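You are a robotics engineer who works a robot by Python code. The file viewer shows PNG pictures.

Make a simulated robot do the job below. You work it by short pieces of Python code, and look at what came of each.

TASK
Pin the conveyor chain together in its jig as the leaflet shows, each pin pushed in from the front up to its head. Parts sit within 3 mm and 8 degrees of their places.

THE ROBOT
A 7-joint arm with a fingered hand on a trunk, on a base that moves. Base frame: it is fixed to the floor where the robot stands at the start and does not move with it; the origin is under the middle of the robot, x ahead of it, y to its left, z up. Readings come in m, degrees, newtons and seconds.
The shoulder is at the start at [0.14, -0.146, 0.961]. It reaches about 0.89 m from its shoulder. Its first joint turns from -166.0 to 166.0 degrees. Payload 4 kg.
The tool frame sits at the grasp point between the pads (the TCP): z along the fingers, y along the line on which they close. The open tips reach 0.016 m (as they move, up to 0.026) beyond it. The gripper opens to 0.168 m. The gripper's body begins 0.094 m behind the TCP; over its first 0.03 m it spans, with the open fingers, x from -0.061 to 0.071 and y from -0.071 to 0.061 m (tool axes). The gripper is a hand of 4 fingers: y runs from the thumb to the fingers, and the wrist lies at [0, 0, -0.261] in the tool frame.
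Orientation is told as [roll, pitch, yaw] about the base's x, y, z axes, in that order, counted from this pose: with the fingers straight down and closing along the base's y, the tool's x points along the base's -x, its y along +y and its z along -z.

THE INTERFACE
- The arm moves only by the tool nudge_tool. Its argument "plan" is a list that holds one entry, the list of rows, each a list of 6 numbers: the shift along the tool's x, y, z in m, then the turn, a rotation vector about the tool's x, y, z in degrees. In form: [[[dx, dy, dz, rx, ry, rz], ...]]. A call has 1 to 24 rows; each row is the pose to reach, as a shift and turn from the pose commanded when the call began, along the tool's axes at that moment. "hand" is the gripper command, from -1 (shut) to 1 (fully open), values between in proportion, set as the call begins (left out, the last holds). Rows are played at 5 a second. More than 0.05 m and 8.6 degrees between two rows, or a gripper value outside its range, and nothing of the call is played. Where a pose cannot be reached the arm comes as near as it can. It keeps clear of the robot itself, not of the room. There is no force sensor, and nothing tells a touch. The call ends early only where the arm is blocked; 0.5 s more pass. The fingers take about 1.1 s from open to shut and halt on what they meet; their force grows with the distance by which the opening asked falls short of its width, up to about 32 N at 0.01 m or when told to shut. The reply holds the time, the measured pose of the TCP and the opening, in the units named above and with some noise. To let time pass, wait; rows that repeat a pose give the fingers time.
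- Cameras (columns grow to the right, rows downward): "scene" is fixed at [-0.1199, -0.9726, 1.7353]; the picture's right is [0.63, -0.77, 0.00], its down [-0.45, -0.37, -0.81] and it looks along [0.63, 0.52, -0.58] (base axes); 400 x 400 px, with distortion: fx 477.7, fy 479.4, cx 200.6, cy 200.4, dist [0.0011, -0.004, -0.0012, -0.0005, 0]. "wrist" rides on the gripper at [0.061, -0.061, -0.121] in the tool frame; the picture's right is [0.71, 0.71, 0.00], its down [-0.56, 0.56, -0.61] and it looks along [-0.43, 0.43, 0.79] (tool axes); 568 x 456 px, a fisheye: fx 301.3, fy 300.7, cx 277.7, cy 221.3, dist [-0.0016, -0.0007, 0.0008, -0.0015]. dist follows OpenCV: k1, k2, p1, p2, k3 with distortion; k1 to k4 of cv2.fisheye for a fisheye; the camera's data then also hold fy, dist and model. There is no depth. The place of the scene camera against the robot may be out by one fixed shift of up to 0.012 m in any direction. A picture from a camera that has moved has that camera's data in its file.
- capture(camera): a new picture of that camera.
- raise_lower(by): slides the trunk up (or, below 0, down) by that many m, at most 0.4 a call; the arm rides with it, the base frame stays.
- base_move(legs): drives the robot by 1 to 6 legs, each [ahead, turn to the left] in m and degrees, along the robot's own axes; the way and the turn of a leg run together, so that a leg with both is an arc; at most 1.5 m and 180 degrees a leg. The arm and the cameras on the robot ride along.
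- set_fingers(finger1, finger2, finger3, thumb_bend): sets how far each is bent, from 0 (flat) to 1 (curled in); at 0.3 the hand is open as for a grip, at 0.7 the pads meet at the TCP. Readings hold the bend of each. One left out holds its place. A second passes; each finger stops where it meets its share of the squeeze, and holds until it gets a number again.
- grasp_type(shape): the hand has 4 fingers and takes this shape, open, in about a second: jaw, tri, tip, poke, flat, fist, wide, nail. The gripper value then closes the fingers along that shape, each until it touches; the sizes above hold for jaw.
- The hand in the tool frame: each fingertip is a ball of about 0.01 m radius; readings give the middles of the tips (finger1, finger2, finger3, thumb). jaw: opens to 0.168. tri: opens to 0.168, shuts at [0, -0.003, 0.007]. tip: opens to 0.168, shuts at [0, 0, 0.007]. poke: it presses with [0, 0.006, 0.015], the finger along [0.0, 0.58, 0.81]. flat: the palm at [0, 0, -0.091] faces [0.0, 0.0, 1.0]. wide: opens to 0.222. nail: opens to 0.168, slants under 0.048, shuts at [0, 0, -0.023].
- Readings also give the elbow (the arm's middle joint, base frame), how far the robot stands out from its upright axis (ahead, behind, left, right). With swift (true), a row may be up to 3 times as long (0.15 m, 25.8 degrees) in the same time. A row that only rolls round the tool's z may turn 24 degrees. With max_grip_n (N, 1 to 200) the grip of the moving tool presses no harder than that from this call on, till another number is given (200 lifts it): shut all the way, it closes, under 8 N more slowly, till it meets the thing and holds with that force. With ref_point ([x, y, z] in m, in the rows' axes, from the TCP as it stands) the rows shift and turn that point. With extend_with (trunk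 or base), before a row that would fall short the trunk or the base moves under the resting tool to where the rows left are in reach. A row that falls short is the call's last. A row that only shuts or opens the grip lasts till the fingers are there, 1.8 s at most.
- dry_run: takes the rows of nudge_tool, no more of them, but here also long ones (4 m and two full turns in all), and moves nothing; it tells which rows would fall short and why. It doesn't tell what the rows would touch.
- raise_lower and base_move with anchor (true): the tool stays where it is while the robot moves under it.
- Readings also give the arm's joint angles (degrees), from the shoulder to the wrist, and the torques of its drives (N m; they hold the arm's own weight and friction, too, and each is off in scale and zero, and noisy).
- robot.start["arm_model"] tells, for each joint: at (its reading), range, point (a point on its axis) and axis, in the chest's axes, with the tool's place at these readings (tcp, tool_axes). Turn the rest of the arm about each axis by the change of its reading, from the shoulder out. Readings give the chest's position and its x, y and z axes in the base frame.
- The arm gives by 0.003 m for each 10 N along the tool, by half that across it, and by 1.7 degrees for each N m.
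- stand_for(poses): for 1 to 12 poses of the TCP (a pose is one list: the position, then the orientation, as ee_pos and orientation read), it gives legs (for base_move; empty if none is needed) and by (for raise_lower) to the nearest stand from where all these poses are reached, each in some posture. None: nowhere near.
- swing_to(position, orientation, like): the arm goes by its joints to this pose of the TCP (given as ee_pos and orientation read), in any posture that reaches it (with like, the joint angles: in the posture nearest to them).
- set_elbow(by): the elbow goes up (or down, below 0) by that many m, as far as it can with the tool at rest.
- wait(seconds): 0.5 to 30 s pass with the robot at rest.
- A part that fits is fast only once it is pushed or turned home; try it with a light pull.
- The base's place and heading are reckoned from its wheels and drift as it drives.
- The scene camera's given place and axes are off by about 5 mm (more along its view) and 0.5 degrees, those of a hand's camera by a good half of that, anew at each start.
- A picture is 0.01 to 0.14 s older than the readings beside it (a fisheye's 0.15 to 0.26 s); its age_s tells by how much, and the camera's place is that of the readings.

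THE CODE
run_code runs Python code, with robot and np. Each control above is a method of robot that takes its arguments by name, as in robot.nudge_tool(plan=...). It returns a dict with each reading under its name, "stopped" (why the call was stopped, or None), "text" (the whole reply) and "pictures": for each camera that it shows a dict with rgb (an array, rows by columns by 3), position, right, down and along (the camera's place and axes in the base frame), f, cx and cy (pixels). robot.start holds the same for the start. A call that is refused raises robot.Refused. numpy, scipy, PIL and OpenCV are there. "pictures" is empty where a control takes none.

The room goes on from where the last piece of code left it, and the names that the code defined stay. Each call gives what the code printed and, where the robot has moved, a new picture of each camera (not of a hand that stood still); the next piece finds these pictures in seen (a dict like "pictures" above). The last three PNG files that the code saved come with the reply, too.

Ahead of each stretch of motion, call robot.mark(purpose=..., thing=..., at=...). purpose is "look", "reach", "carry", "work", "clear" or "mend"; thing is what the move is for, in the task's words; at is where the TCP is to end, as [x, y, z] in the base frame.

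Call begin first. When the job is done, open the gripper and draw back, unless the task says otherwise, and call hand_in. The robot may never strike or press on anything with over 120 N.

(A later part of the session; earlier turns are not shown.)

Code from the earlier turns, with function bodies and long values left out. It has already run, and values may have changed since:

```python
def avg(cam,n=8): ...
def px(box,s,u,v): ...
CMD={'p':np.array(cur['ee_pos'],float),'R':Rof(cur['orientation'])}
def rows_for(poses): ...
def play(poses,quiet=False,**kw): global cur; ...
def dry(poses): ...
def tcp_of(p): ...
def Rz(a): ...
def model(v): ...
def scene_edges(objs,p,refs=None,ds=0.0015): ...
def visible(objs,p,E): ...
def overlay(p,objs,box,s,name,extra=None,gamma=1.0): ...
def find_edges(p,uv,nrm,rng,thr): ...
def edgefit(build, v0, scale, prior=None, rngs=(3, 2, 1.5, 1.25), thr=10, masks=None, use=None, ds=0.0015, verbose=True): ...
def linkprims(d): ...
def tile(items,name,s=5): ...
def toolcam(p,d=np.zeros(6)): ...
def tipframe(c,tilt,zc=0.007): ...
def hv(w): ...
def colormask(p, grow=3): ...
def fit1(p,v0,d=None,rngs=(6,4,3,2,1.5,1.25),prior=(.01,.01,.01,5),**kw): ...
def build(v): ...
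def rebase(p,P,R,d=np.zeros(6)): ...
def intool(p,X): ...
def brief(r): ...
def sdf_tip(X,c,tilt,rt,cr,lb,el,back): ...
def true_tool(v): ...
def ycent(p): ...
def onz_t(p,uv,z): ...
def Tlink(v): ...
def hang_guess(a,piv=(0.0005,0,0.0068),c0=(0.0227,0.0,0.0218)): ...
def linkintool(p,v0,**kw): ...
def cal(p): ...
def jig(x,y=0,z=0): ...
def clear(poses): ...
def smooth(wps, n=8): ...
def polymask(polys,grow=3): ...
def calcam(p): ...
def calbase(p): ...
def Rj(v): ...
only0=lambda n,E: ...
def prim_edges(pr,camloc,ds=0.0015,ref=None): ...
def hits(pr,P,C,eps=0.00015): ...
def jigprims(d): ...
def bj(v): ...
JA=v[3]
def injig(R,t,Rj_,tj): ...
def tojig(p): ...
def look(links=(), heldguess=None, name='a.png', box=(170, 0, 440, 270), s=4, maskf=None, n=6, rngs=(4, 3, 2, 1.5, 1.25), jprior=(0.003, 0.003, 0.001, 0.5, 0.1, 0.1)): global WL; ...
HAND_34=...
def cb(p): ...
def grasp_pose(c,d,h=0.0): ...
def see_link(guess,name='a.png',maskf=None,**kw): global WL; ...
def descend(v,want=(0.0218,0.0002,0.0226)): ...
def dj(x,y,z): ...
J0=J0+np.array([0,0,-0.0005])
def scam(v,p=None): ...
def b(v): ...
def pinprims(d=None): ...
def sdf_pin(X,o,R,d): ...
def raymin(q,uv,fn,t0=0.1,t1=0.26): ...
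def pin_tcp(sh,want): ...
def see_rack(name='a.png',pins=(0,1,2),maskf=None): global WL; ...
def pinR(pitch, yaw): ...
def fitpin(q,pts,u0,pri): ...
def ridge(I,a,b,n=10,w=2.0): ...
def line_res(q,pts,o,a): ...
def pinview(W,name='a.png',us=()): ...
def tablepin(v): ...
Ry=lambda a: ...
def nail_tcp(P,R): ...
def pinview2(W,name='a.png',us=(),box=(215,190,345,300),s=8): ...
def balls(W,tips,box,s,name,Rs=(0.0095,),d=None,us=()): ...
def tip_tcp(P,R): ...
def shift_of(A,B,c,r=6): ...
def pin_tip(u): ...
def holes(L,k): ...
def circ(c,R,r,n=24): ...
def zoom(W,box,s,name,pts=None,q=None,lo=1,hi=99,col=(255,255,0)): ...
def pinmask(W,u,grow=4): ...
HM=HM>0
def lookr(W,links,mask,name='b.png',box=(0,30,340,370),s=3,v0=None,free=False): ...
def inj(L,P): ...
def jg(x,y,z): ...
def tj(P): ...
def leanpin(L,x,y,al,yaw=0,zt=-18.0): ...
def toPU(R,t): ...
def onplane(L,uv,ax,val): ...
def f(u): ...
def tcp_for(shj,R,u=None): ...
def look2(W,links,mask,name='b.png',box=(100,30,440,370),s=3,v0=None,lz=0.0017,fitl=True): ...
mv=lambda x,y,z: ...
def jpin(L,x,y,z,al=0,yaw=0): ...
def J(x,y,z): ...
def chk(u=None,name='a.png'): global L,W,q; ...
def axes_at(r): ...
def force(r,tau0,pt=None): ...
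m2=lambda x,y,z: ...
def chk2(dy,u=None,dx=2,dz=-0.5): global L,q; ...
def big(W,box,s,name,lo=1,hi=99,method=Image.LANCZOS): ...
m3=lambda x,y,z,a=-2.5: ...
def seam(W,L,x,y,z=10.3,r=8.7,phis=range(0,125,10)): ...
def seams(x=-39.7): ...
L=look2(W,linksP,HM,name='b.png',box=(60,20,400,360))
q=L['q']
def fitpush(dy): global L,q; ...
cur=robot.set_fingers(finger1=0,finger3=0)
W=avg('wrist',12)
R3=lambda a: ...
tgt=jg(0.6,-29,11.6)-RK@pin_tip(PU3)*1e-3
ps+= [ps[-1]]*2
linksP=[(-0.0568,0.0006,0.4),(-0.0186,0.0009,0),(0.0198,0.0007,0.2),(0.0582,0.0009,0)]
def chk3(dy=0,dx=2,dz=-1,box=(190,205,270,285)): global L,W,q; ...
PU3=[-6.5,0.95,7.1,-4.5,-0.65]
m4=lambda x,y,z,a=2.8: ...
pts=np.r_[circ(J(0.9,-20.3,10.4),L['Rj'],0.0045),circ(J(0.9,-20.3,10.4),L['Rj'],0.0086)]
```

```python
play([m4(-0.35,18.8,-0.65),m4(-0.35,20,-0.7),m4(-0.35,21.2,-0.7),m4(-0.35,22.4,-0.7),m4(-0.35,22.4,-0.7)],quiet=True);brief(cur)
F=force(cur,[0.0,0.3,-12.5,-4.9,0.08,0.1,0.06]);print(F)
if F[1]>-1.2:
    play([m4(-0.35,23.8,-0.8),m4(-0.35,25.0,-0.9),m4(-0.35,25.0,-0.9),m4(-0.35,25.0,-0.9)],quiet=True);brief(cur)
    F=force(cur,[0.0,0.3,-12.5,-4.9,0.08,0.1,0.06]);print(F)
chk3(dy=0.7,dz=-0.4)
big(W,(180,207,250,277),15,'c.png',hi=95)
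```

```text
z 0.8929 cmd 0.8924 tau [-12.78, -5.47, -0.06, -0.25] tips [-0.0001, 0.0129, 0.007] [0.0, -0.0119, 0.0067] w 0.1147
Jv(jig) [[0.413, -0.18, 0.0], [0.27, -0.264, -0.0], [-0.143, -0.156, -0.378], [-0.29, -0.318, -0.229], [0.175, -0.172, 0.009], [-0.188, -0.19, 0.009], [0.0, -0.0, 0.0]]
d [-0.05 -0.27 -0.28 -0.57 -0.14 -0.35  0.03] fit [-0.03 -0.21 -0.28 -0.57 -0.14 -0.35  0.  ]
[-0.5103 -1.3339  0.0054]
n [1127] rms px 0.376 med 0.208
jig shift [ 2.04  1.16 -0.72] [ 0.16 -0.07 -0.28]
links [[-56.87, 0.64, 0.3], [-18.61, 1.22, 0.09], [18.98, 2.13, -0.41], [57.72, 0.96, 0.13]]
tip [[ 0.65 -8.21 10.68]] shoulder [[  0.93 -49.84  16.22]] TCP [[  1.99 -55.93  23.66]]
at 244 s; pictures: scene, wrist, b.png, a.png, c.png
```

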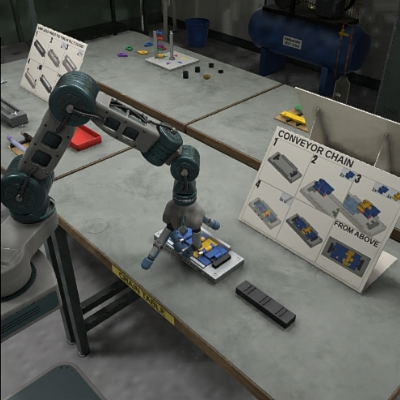

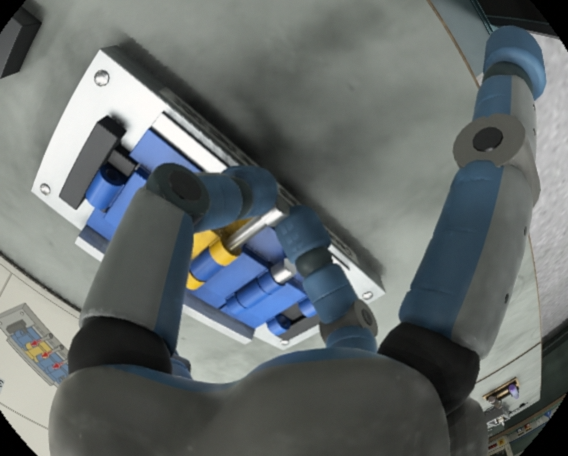

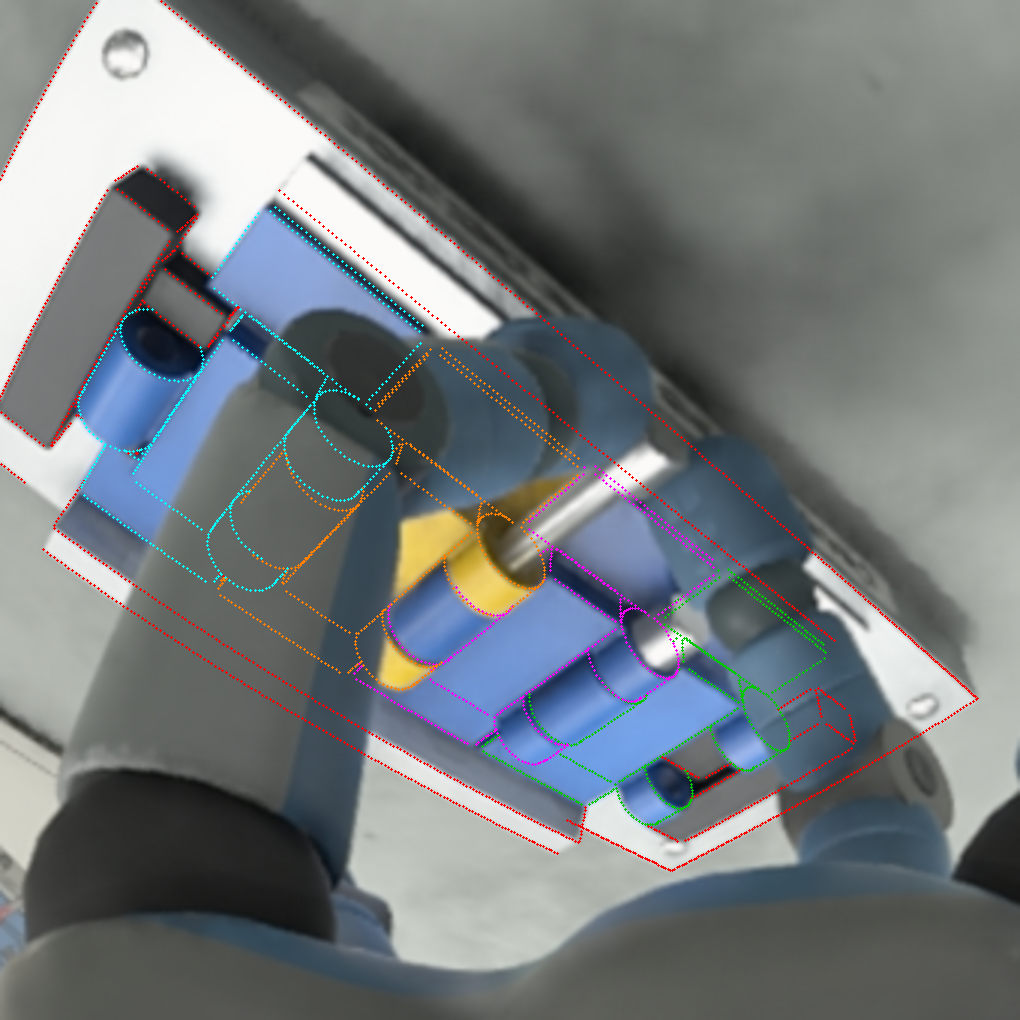

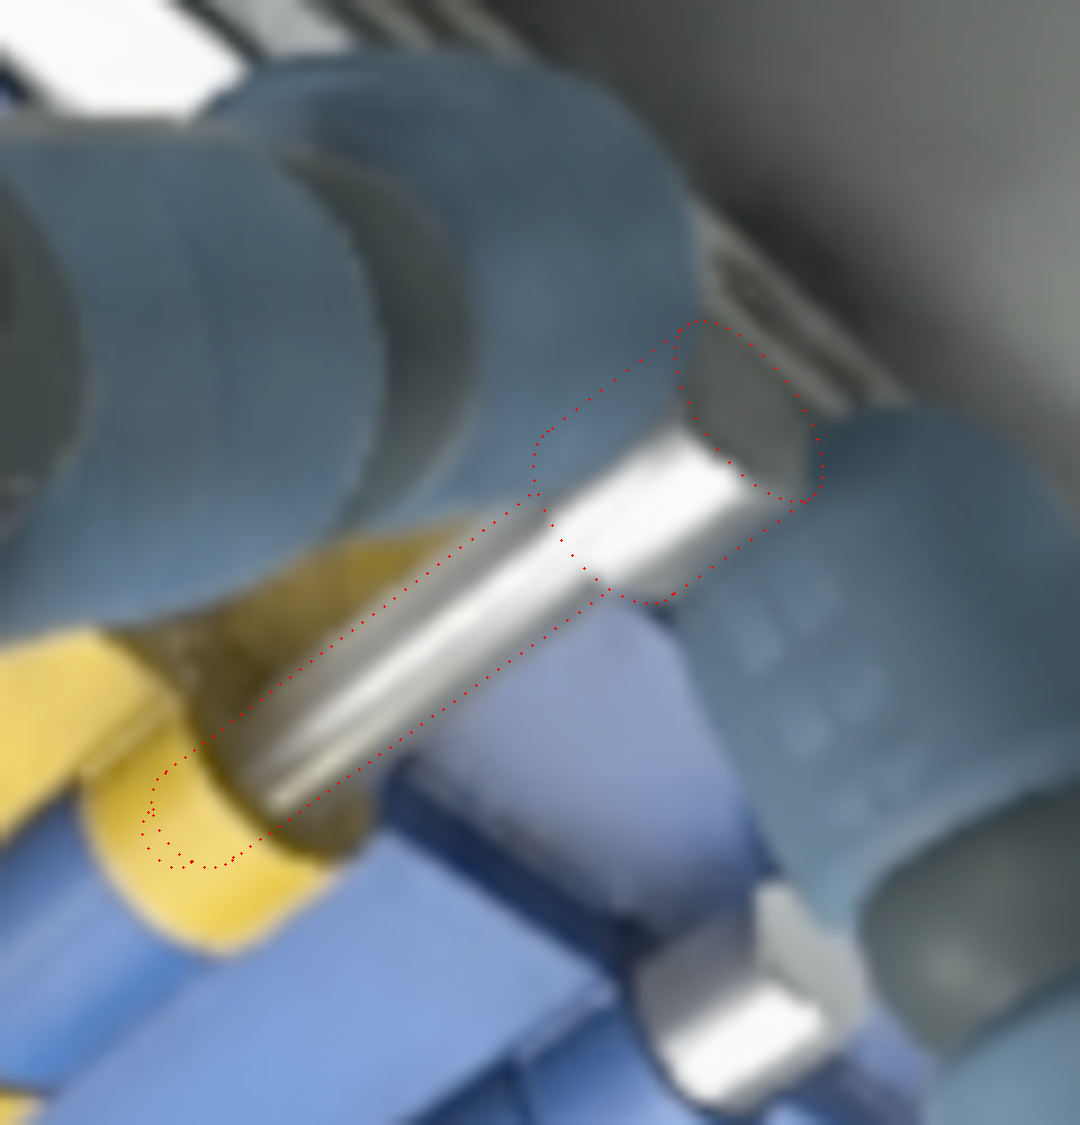

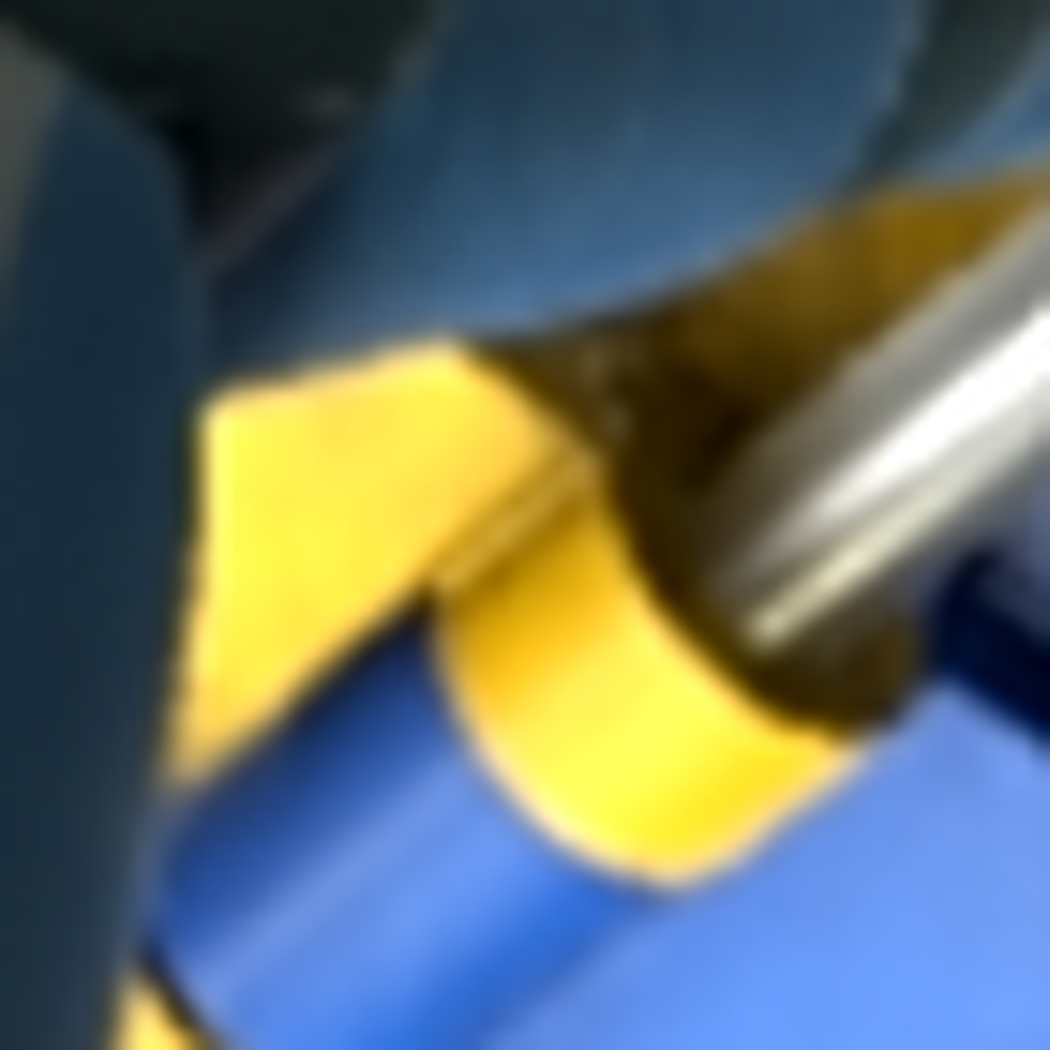

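```python
play([m4(-0.35,20.8,-0.75,3.1),m4(-0.35,20.6,-0.85,3.4),m4(-0.35,21.6,-0.85,3.4),m4(-0.35,22.6,-0.85,3.4),m4(-0.35,23.4,-0.85,3.4),m4(-0.35,23.4,-0.85,3.4)],quiet=True);brief(cur)
F=force(cur,[0.0,0.3,-12.5,-4.9,0.08,0.1,0.06]);print(F)
if F[1]>-1.6:
    play([m4(-0.35,24.5,-0.9,3.3),m4(-0.35,25.5,-0.95,3.2),m4(-0.35,25.5,-0.95,3.2),m4(-0.35,25.5,-0.95,3.2)],quiet=True);brief(cur)
    F=force(cur,[0.0,0.3,-12.5,-4.9,0.08,0.1,0.06]);print(F)
linksP[2]=(0.0193,0.0018,0)
chk3(dy=1.0,dz=-0.6)
big(W,(180,207,250,277),15,'c.png',hi=95)
```

```text
z 0.8929 cmd 0.8922 tau [-12.55, -5.7, -0.06, -0.1] tips [-0.0001, 0.0129, 0.007] [0.0, -0.0119, 0.0067] w 0.1147
Jv(jig) [[0.414, -0.179, 0.0], [0.271, -0.263, -0.0], [-0.141, -0.158, -0.378], [-0.287, -0.321, -0.228], [0.175, -0.172, 0.01], [-0.188, -0.19, 0.009], [0.0, -0.0, 0.0]]
d [ 0.19  0.03 -0.05 -0.8  -0.14 -0.2   0.04] fit [-0.09 -0.21 -0.37 -0.51 -0.13 -0.24  0.  ]
[-0.2327 -1.0474 -0.4626]
z 0.8935 cmd 0.8921 tau [-12.81, -5.43, -0.06, -0.18] tips [-0.0001, 0.0129, 0.007] [0.0, -0.0119, 0.0067] w 0.1147
Jv(jig) [[0.416, -0.179, 0.0], [0.272, -0.263, -0.0], [-0.141, -0.158, -0.379], [-0.286, -0.32, -0.229], [0.175, -0.171, 0.01], [-0.187, -0.191, 0.009], [0.0, -0.0, 0.0]]
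d [-0.13 -0.29 -0.31 -0.53 -0.14 -0.28  0.01] fit [-0.08 -0.22 -0.32 -0.52 -0.14 -0.28  0.  ]
[-0.3183 -1.1687 -0.2425]
n [1127] rms px 0.354 med 0.198
jig shift [ 2.57  0.5  -1.24] [ 0.23  0.08 -0.11]
links [[-56.8, 0.76, 0.8], [-19.1, 1.48, 0.16], [18.33, 2.47, -0.62], [57.33, 1.15, -0.25]]
tip [[ 0.11 -4.57 10.58]] shoulder [[  0.32 -46.18  16.28]] TCP [[  1.36 -52.25  23.74]]
at 247 s; pictures: scene, wrist, b.png, a.png, c.png
```

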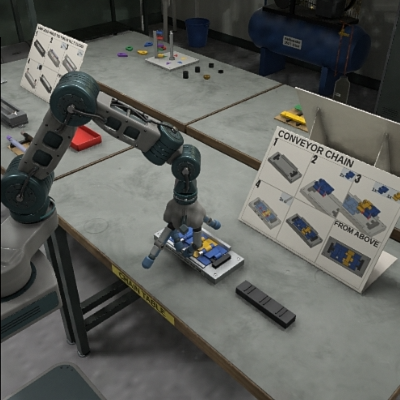

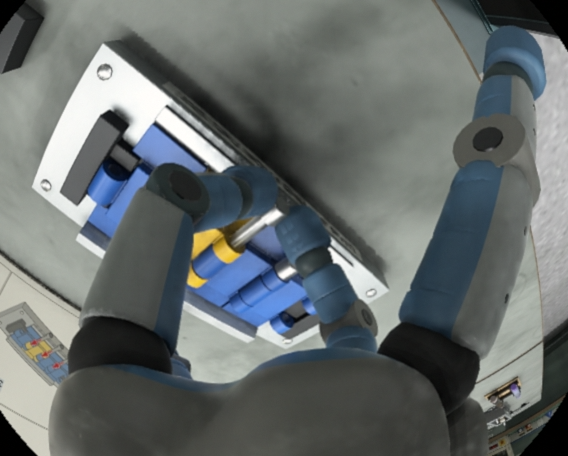

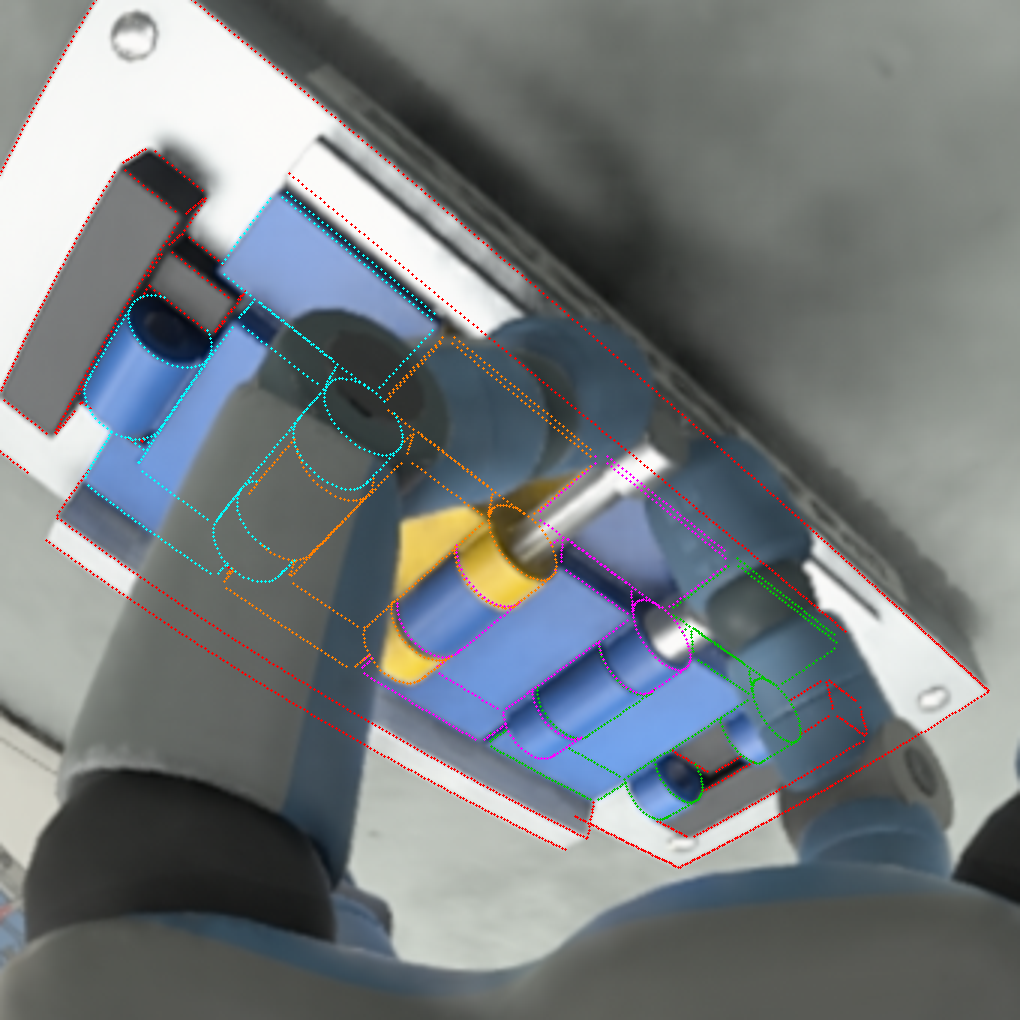

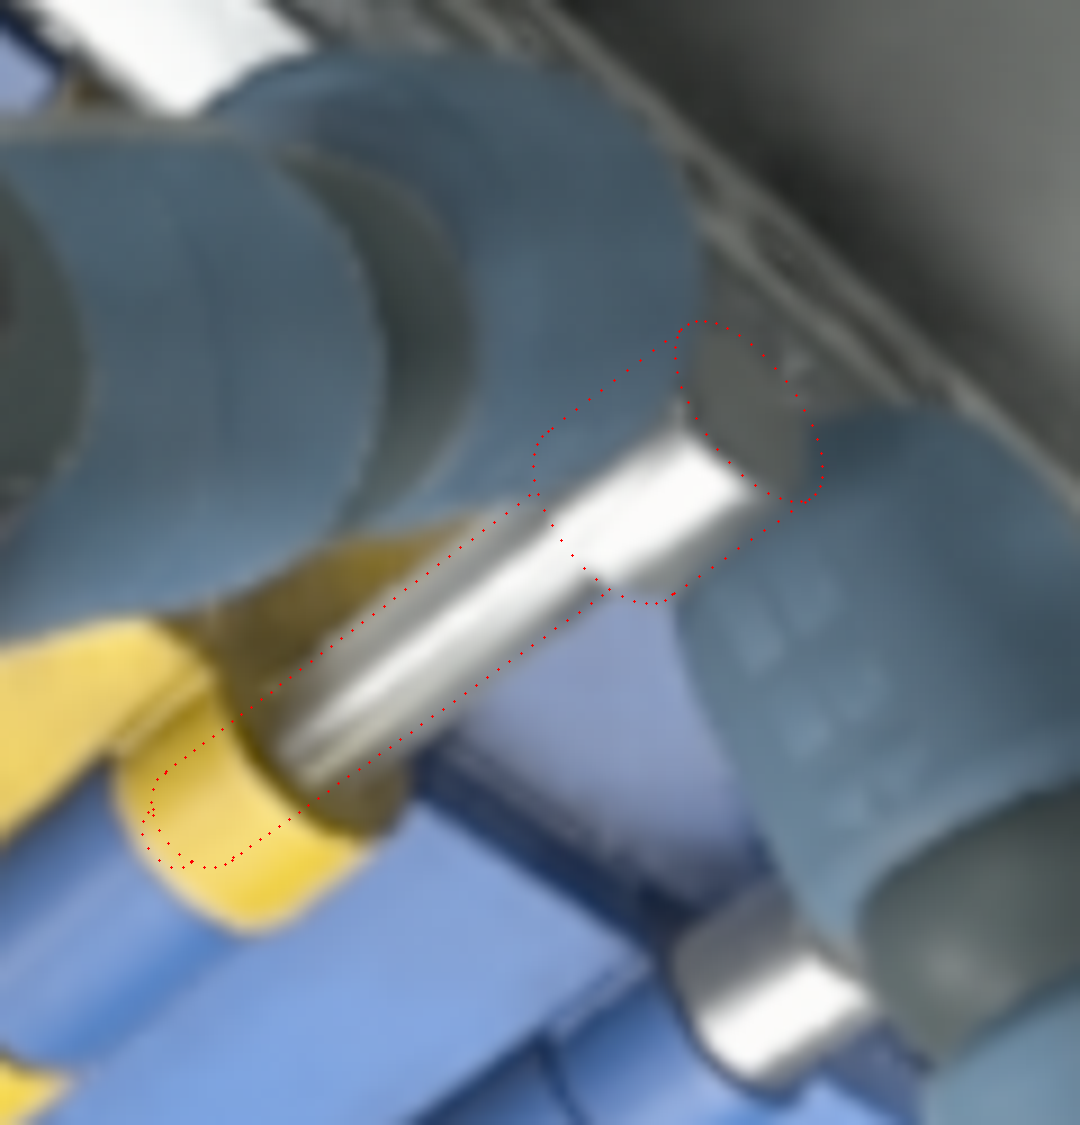

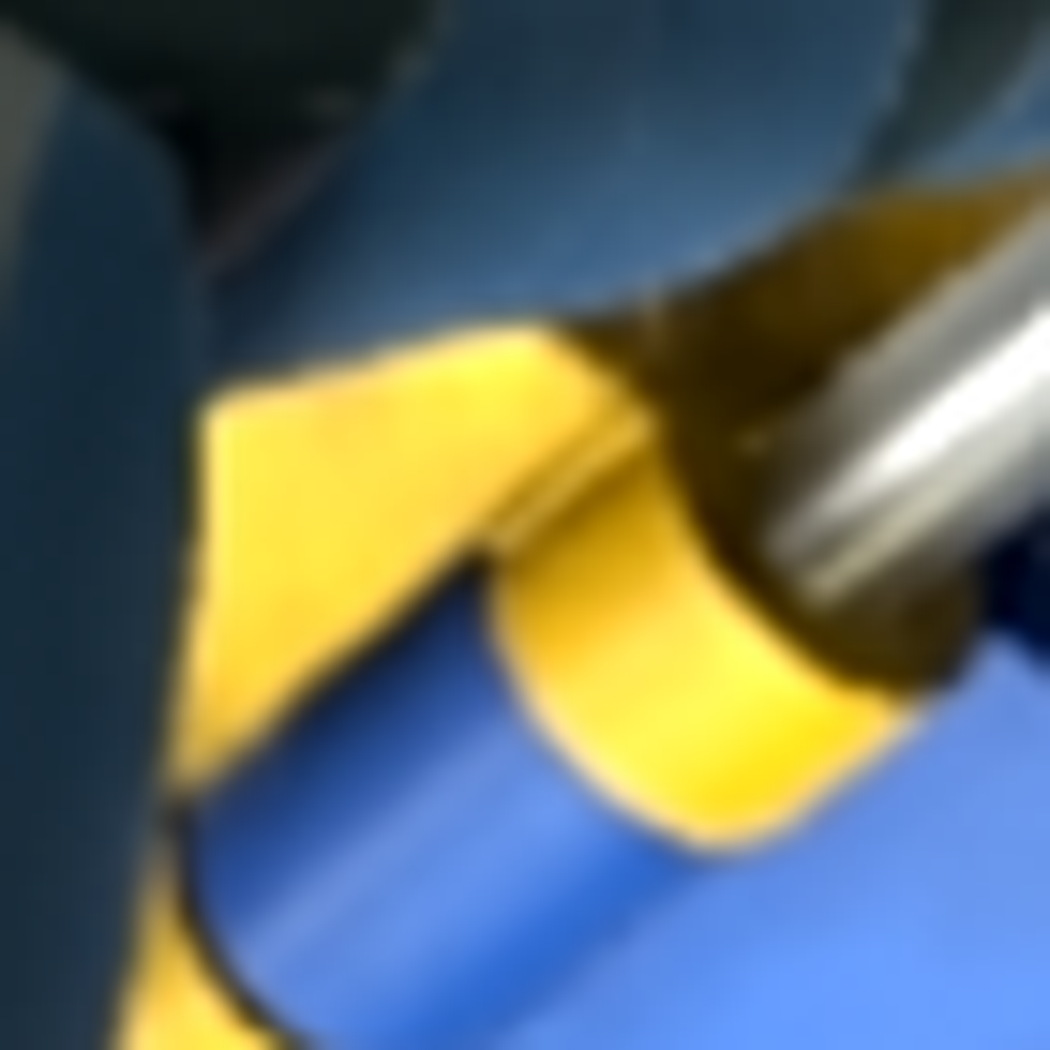

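```python
robot.mark(purpose='clear',thing='pin',at=[float(x) for x in m4(-0.8,7,-0.2)[0]])
play([m4(-0.35,25.3,-0.9,3.2),m4(-0.35,25.2,-0.5,3.0),m4(-0.4,21,-0.3,2),m4(-0.7,13,-0.2,0.5),m4(-0.9,7,-0.2,-1),m4(-0.9,7,-0.2,-1),m4(-0.9,7,-0.2,-1)],hand=hv(0.022),max_grip_n=200,quiet=True);brief(cur)
W=avg('wrist',12)
linksP=[(-0.0569,0.0007,0.4),(-0.0187,0.0009,0),(0.0194,0.0007,0),(0.0577,0.0009,0)]
L=look2(W,linksP,HM|HAND_34,name='b.png',box=(60,60,400,400));q=L['q']
overlay(q,[jpin(L,0.5,-46.2,10.1)],(170,180,310,320),8,'a.png',gamma=0.7)
print('TCP',inj(L,CMD['p']))
for k in(1,3): print(inj(L,CMD['p']+CMD['R']@np.array(cur['fingertips'][k])).round(2))
```

```text
z 0.895 cmd 0.8929 tau [-11.21, -4.98, 0.16, 0.08] tips [-0.0002, 0.0214, 0.0056] [-0.0002, -0.0198, 0.0066] w 0.0224
n [1001] rms px 0.359 med 0.19
jig shift [ 2.85 -0.33 -0.82] [0.01 0.1  0.07]
links [[-57.1, 0.77, 0.73], [-18.54, 0.68, -0.24], [20.33, -0.35, -3.71], [57.33, 1.3, -0.62]]
TCP [[  0.7122 -69.9805  23.9131]]
[[-20.68 -70.11  18.28]]
[[ 20.51 -69.25  17.35]]
at 249 s; pictures: scene, wrist, b.png, a.png
```

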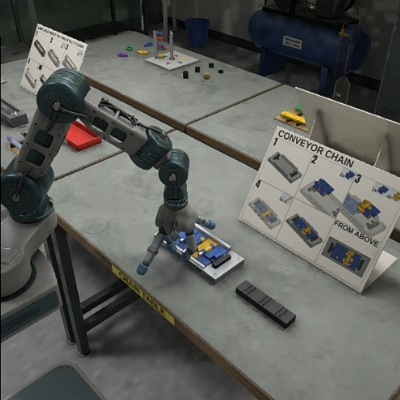

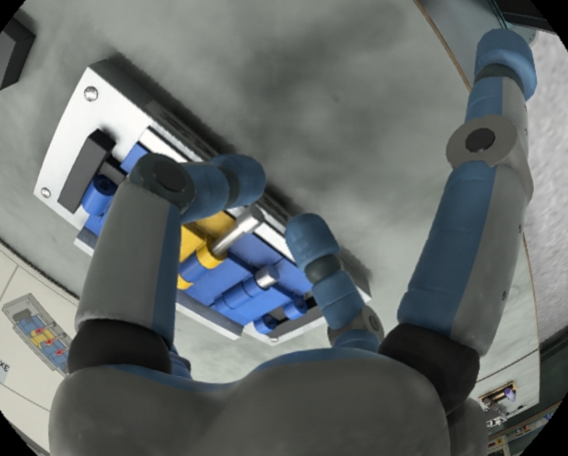

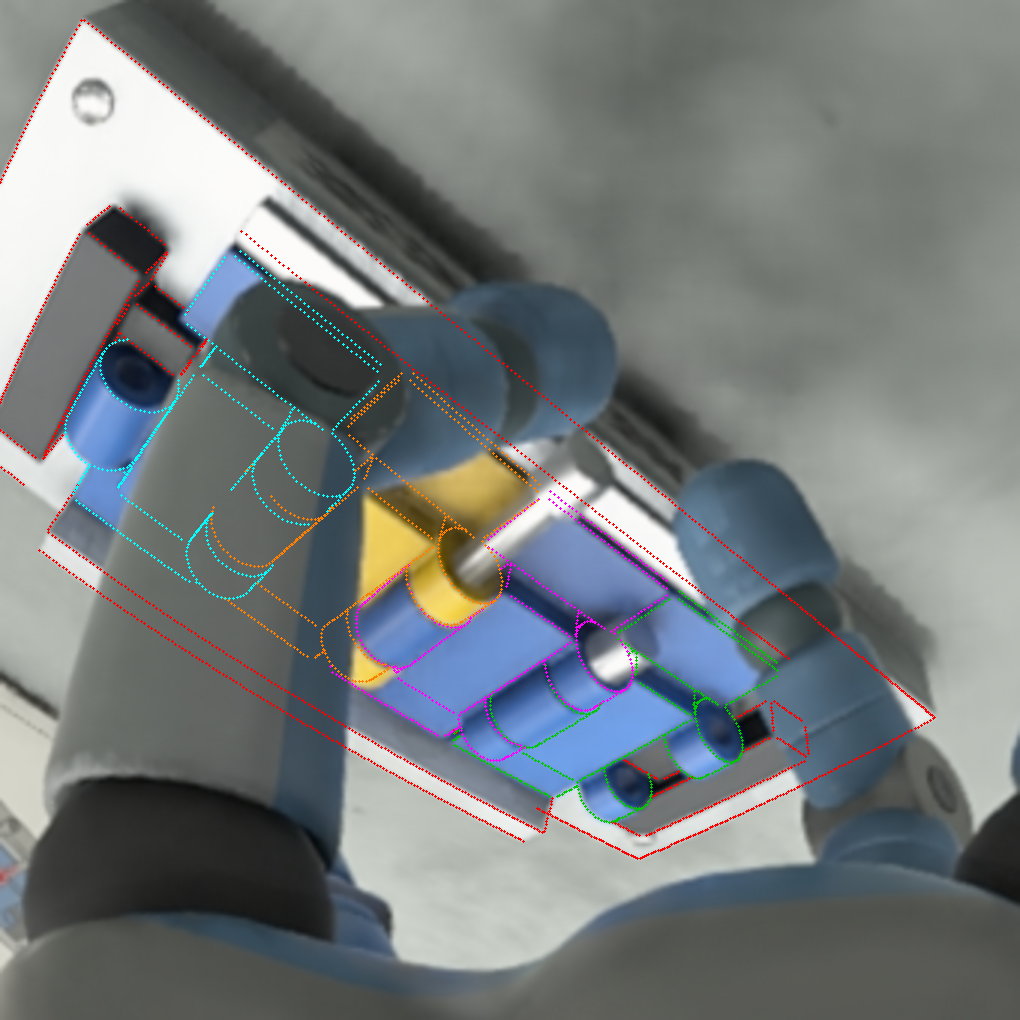

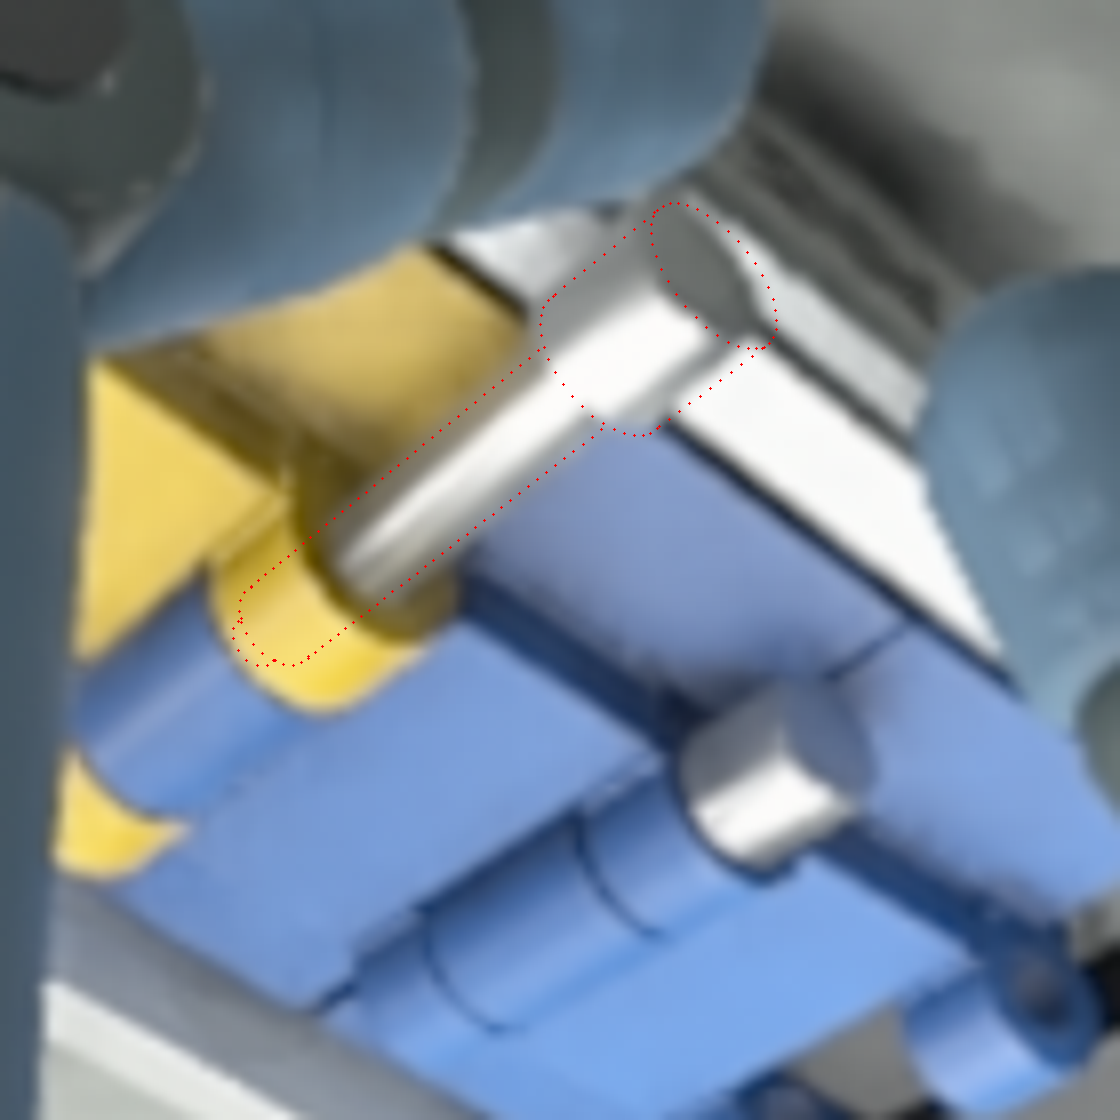

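```python
robot.mark(purpose='work',thing='pin',at=[float(x) for x in m4(-0.9,43,-0.8)[0]])
cur=robot.set_fingers(finger1=0,finger3=0,finger2=0.73,thumb_bend=0.73);brief(cur);print(cur['bend'])
play([m4(-0.6,10,0.1,-1),m4(-0.6,14,0.15,-1),m4(-0.6,18,0.15,-1),m4(-0.7,22,0.1,-1),m4(-0.8,26,0,-1),m4(-0.9,29,-0.1,-1),m4(-0.9,31,-0.2,-1),m4(-0.9,31,-0.2,-1),m4(-0.9,31,-0.2,-1)],quiet=True);brief(cur)
F=force(cur,[0.0,0.3,-12.6,-5.0,0.05,0.0,0.06]);print(F,cur['bend'])
W=avg('wrist',8)
def fitpush(dy):
    global L,q
    L=look2(W,linksP,HM,name='b.png',box=(60,20,400,360),v0=np.r_[J0+dj(2.4,dy,-0.9),JA+0.2,0.1,0.]);q=L['q']
    print('TCP',inj(L,CMD['p']).round(2))
    for k in(1,3): print(inj(L,CMD['p']+CMD['R']@np.array(cur['fingertips'][k])).round(2))
fitpush(0.2)
overlay(q,[],(190,160,330,300),8,'a.png',gamma=0.7)
```

```text
z 0.8949 cmd 0.8929 tau [-11.5, -4.75, 0.09, 0.0] tips [-0.0005, 0.0088, 0.0054] [-0.0009, -0.0063, 0.0041] w 0.1131
[0.0, 0.7, 0.0, 0.72]
z 0.8943 cmd 0.8928 tau [-12.37, -4.61, -0.01, -0.08] tips [-0.0002, 0.0077, 0.0048] [-0.0009, -0.0063, 0.0041] w 0.1131
Jv(jig) [[0.422, -0.179, 0.0], [0.279, -0.263, -0.0], [-0.146, -0.151, -0.384], [-0.3, -0.312, -0.241], [0.188, -0.176, -0.003], [-0.183, -0.195, -0.004], [-0.0, -0.0, -0.0]]
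d [-0.23  0.29  0.23  0.39 -0.06 -0.08  0.  ] fit [-0.07 -0.09  0.43  0.2  -0.06 -0.06 -0.  ]
[ 0.0189 -0.3276  1.2481] [0.0, 0.71, 0.0, 0.72]
n [1176] rms px 0.369 med 0.21
jig shift [ 2.45 -0.04 -1.3 ] [ 0.27  0.12 -0.24]
links [[-56.66, 0.86, 1.05], [-18.55, 1.21, 0.65], [18.9, 1.03, -0.19], [57.39, 0.8, 0.1]]
TCP [[  0.9  -46.14  24.63]]
[[ -6.79 -46.    19.82]]
[[  7.19 -45.09  20.56]]
at 252 s; pictures: scene, wrist, b.png, a.png
```

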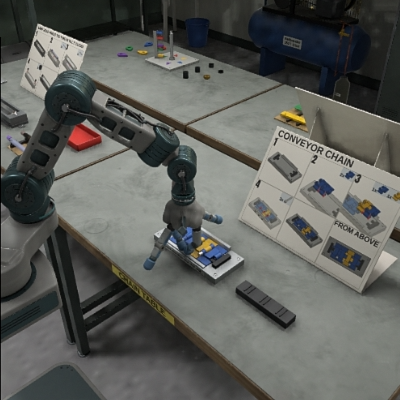

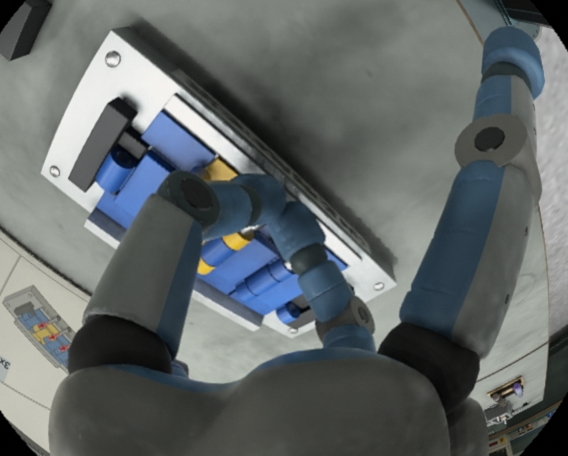

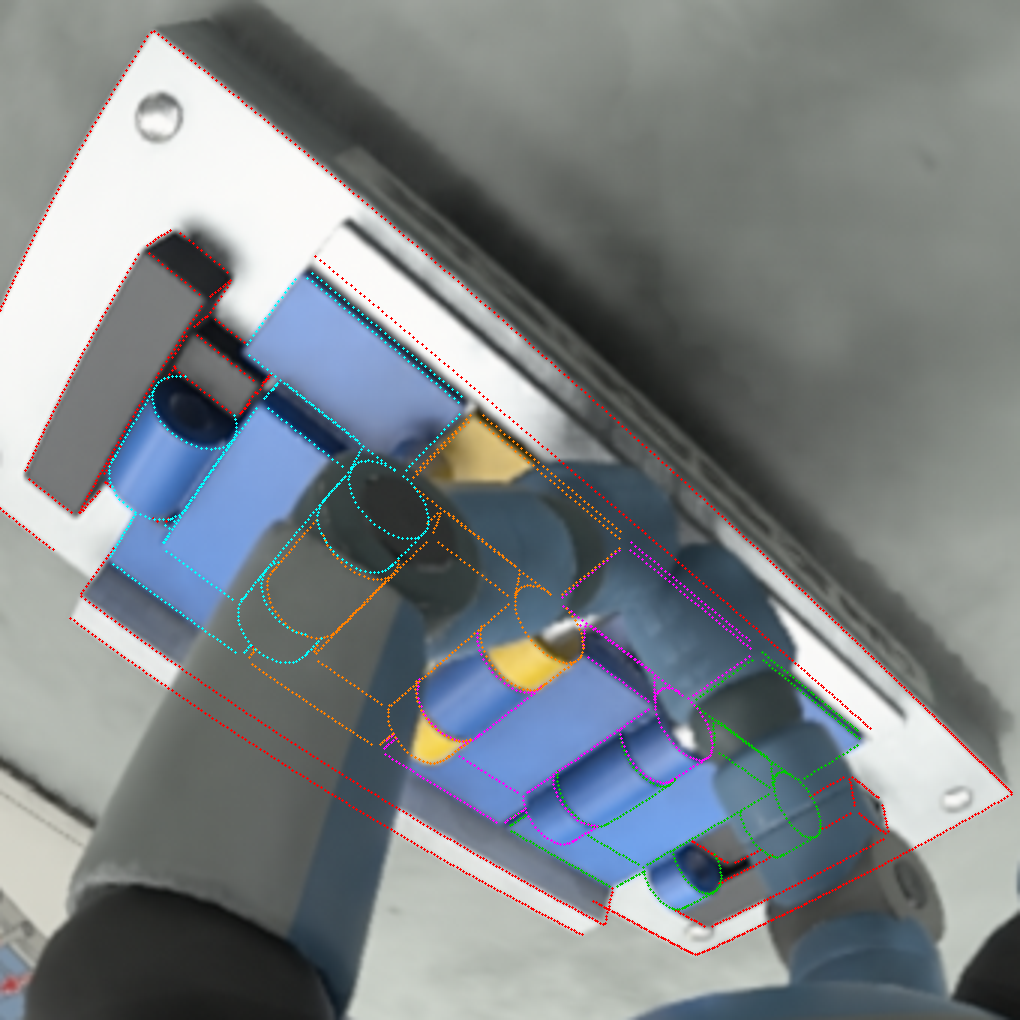

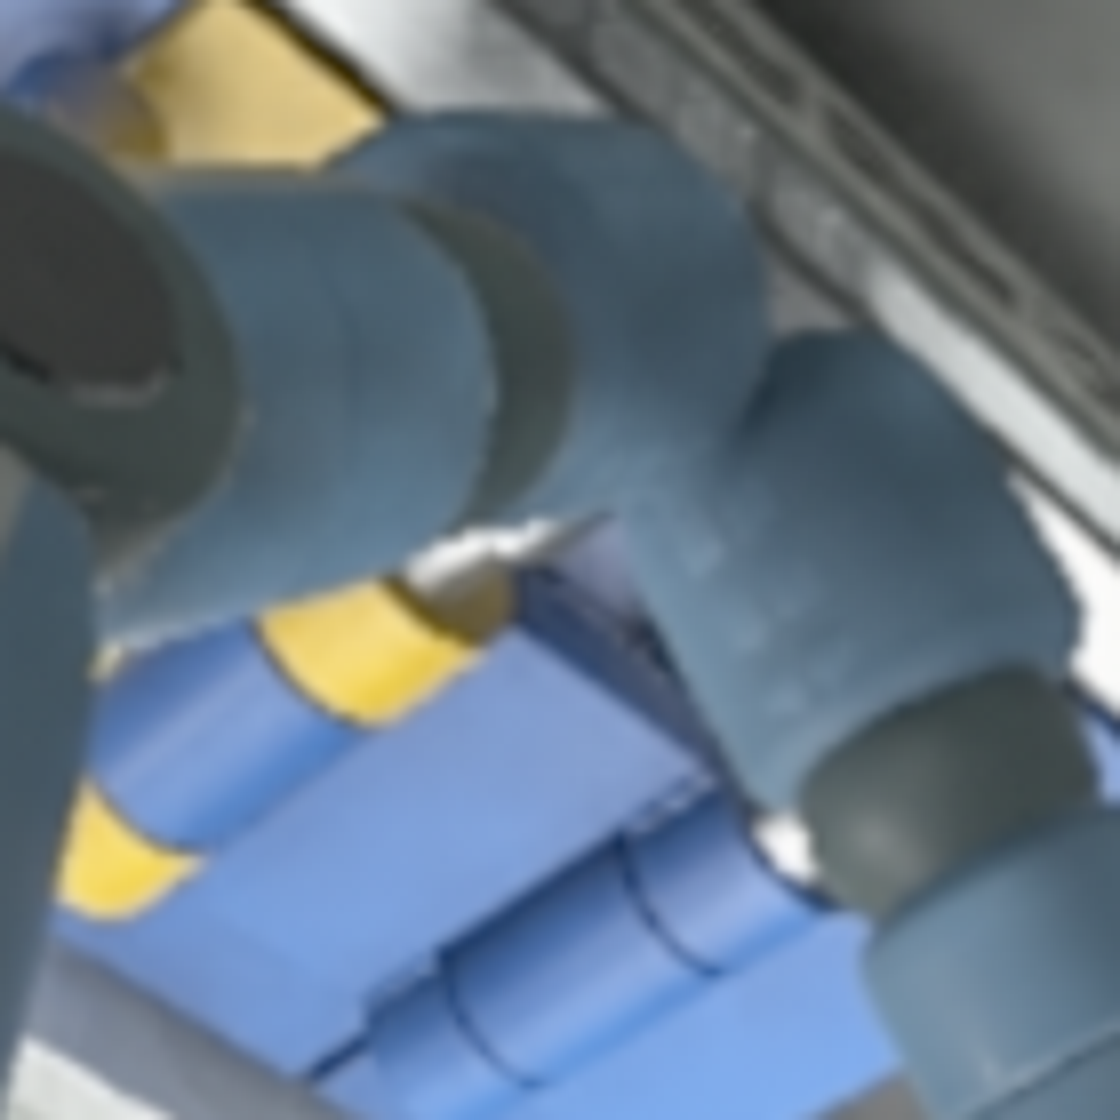

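```python
play([m4(-1.1,33,-1.2,-1),m4(-1.2,36,-2.2,-1),m4(-1.3,38.5,-2.5,-1),m4(-1.3,40.5,-2.5,-1),m4(-1.3,40.5,-2.5,-1)],quiet=True);brief(cur)
F=force(cur,[0.0,0.3,-12.5,-4.8,0.0,-0.05,0.06]);print(F,cur['bend'])
Wa=avg('wrist',6);W=Wa;fitpush(1.2)
play([m4(-1.3,42,-2.5,-1),m4(-1.3,43.4,-2.5,-1),m4(-1.3,43.4,-2.5,-1),m4(-1.3,43.4,-2.5,-1)],quiet=True);brief(cur)
F=force(cur,[0.0,0.3,-12.5,-4.8,0.0,-0.05,0.06]);print(F,cur['bend'])
W=avg('wrist',8);fitpush(3.6)
overlay(q,[],(190,160,330,300),8,'a.png',gamma=0.7)
```

```text
z 0.8921 cmd 0.8905 tau [-12.46, -5.81, -0.58, -0.62] tips [-0.0002, 0.0077, 0.0048] [-0.0003, -0.006, 0.0042] w 0.113
Jv(jig) [[0.43, -0.178, 0.0], [0.286, -0.261, -0.0], [-0.145, -0.156, -0.388], [-0.295, -0.317, -0.24], [0.19, -0.173, -0.002], [-0.18, -0.198, -0.003], [-0.0, -0.0, -0.0]]
d [-0.77 -0.9   0.04 -1.01 -0.58 -0.57  0.02] fit [-0.64 -0.88 -0.2  -0.79 -0.58 -0.6  -0.  ]
[ 0.1787 -3.1845  0.7024] [0.0, 0.71, 0.0, 0.73]
n [1193] rms px 0.385 med 0.226
jig shift [ 2.26  1.67 -1.12] [ 0.32  0.07 -0.3 ]
links [[-56.69, 0.71, 0.96], [-18.64, 1.22, 0.81], [18.75, 0.9, -0.56], [57.35, 0.8, 0.11]]
TCP [[  0.72 -38.35  22.15]]
[[ -6.98 -38.2   17.34]]
[[  6.72 -37.9   17.97]]
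z 0.8918 cmd 0.8905 tau [-12.59, -6.94, -1.27, -1.45] tips [-0.0002, 0.0077, 0.0048] [0.0007, -0.0062, 0.0053] w 0.1131
Jv(jig) [[0.431, -0.179, 0.0], [0.287, -0.261, -0.0], [-0.145, -0.156, -0.389], [-0.293, -0.317, -0.24], [0.189, -0.172, -0.002], [-0.18, -0.198, -0.003], [-0.0, -0.0, -0.0]]
d [-1.59 -2.   -0.09 -2.14 -1.27 -1.4   0.02] fit [-1.35 -1.94 -0.4  -1.85 -1.27 -1.43 -0.  ]
[ 0.0886 -7.3408  1.8767] [0.0, 0.71, 0.0, 0.72]
n [1179] rms px 0.391 med 0.227
jig shift [ 1.78  4.03 -1.19] [ 0.45  0.01 -0.47]
links [[-56.77, 0.6, 0.92], [-18.93, 0.94, 0.81], [18.6, 0.86, -0.86], [57.32, 0.78, 0.13]]
TCP [[  1.13 -37.75  22.32]]
[[ -6.57 -37.6   17.52]]
[[  7.34 -38.32  17.02]]
at 258 s; pictures: scene, wrist, b.png, a.png
```

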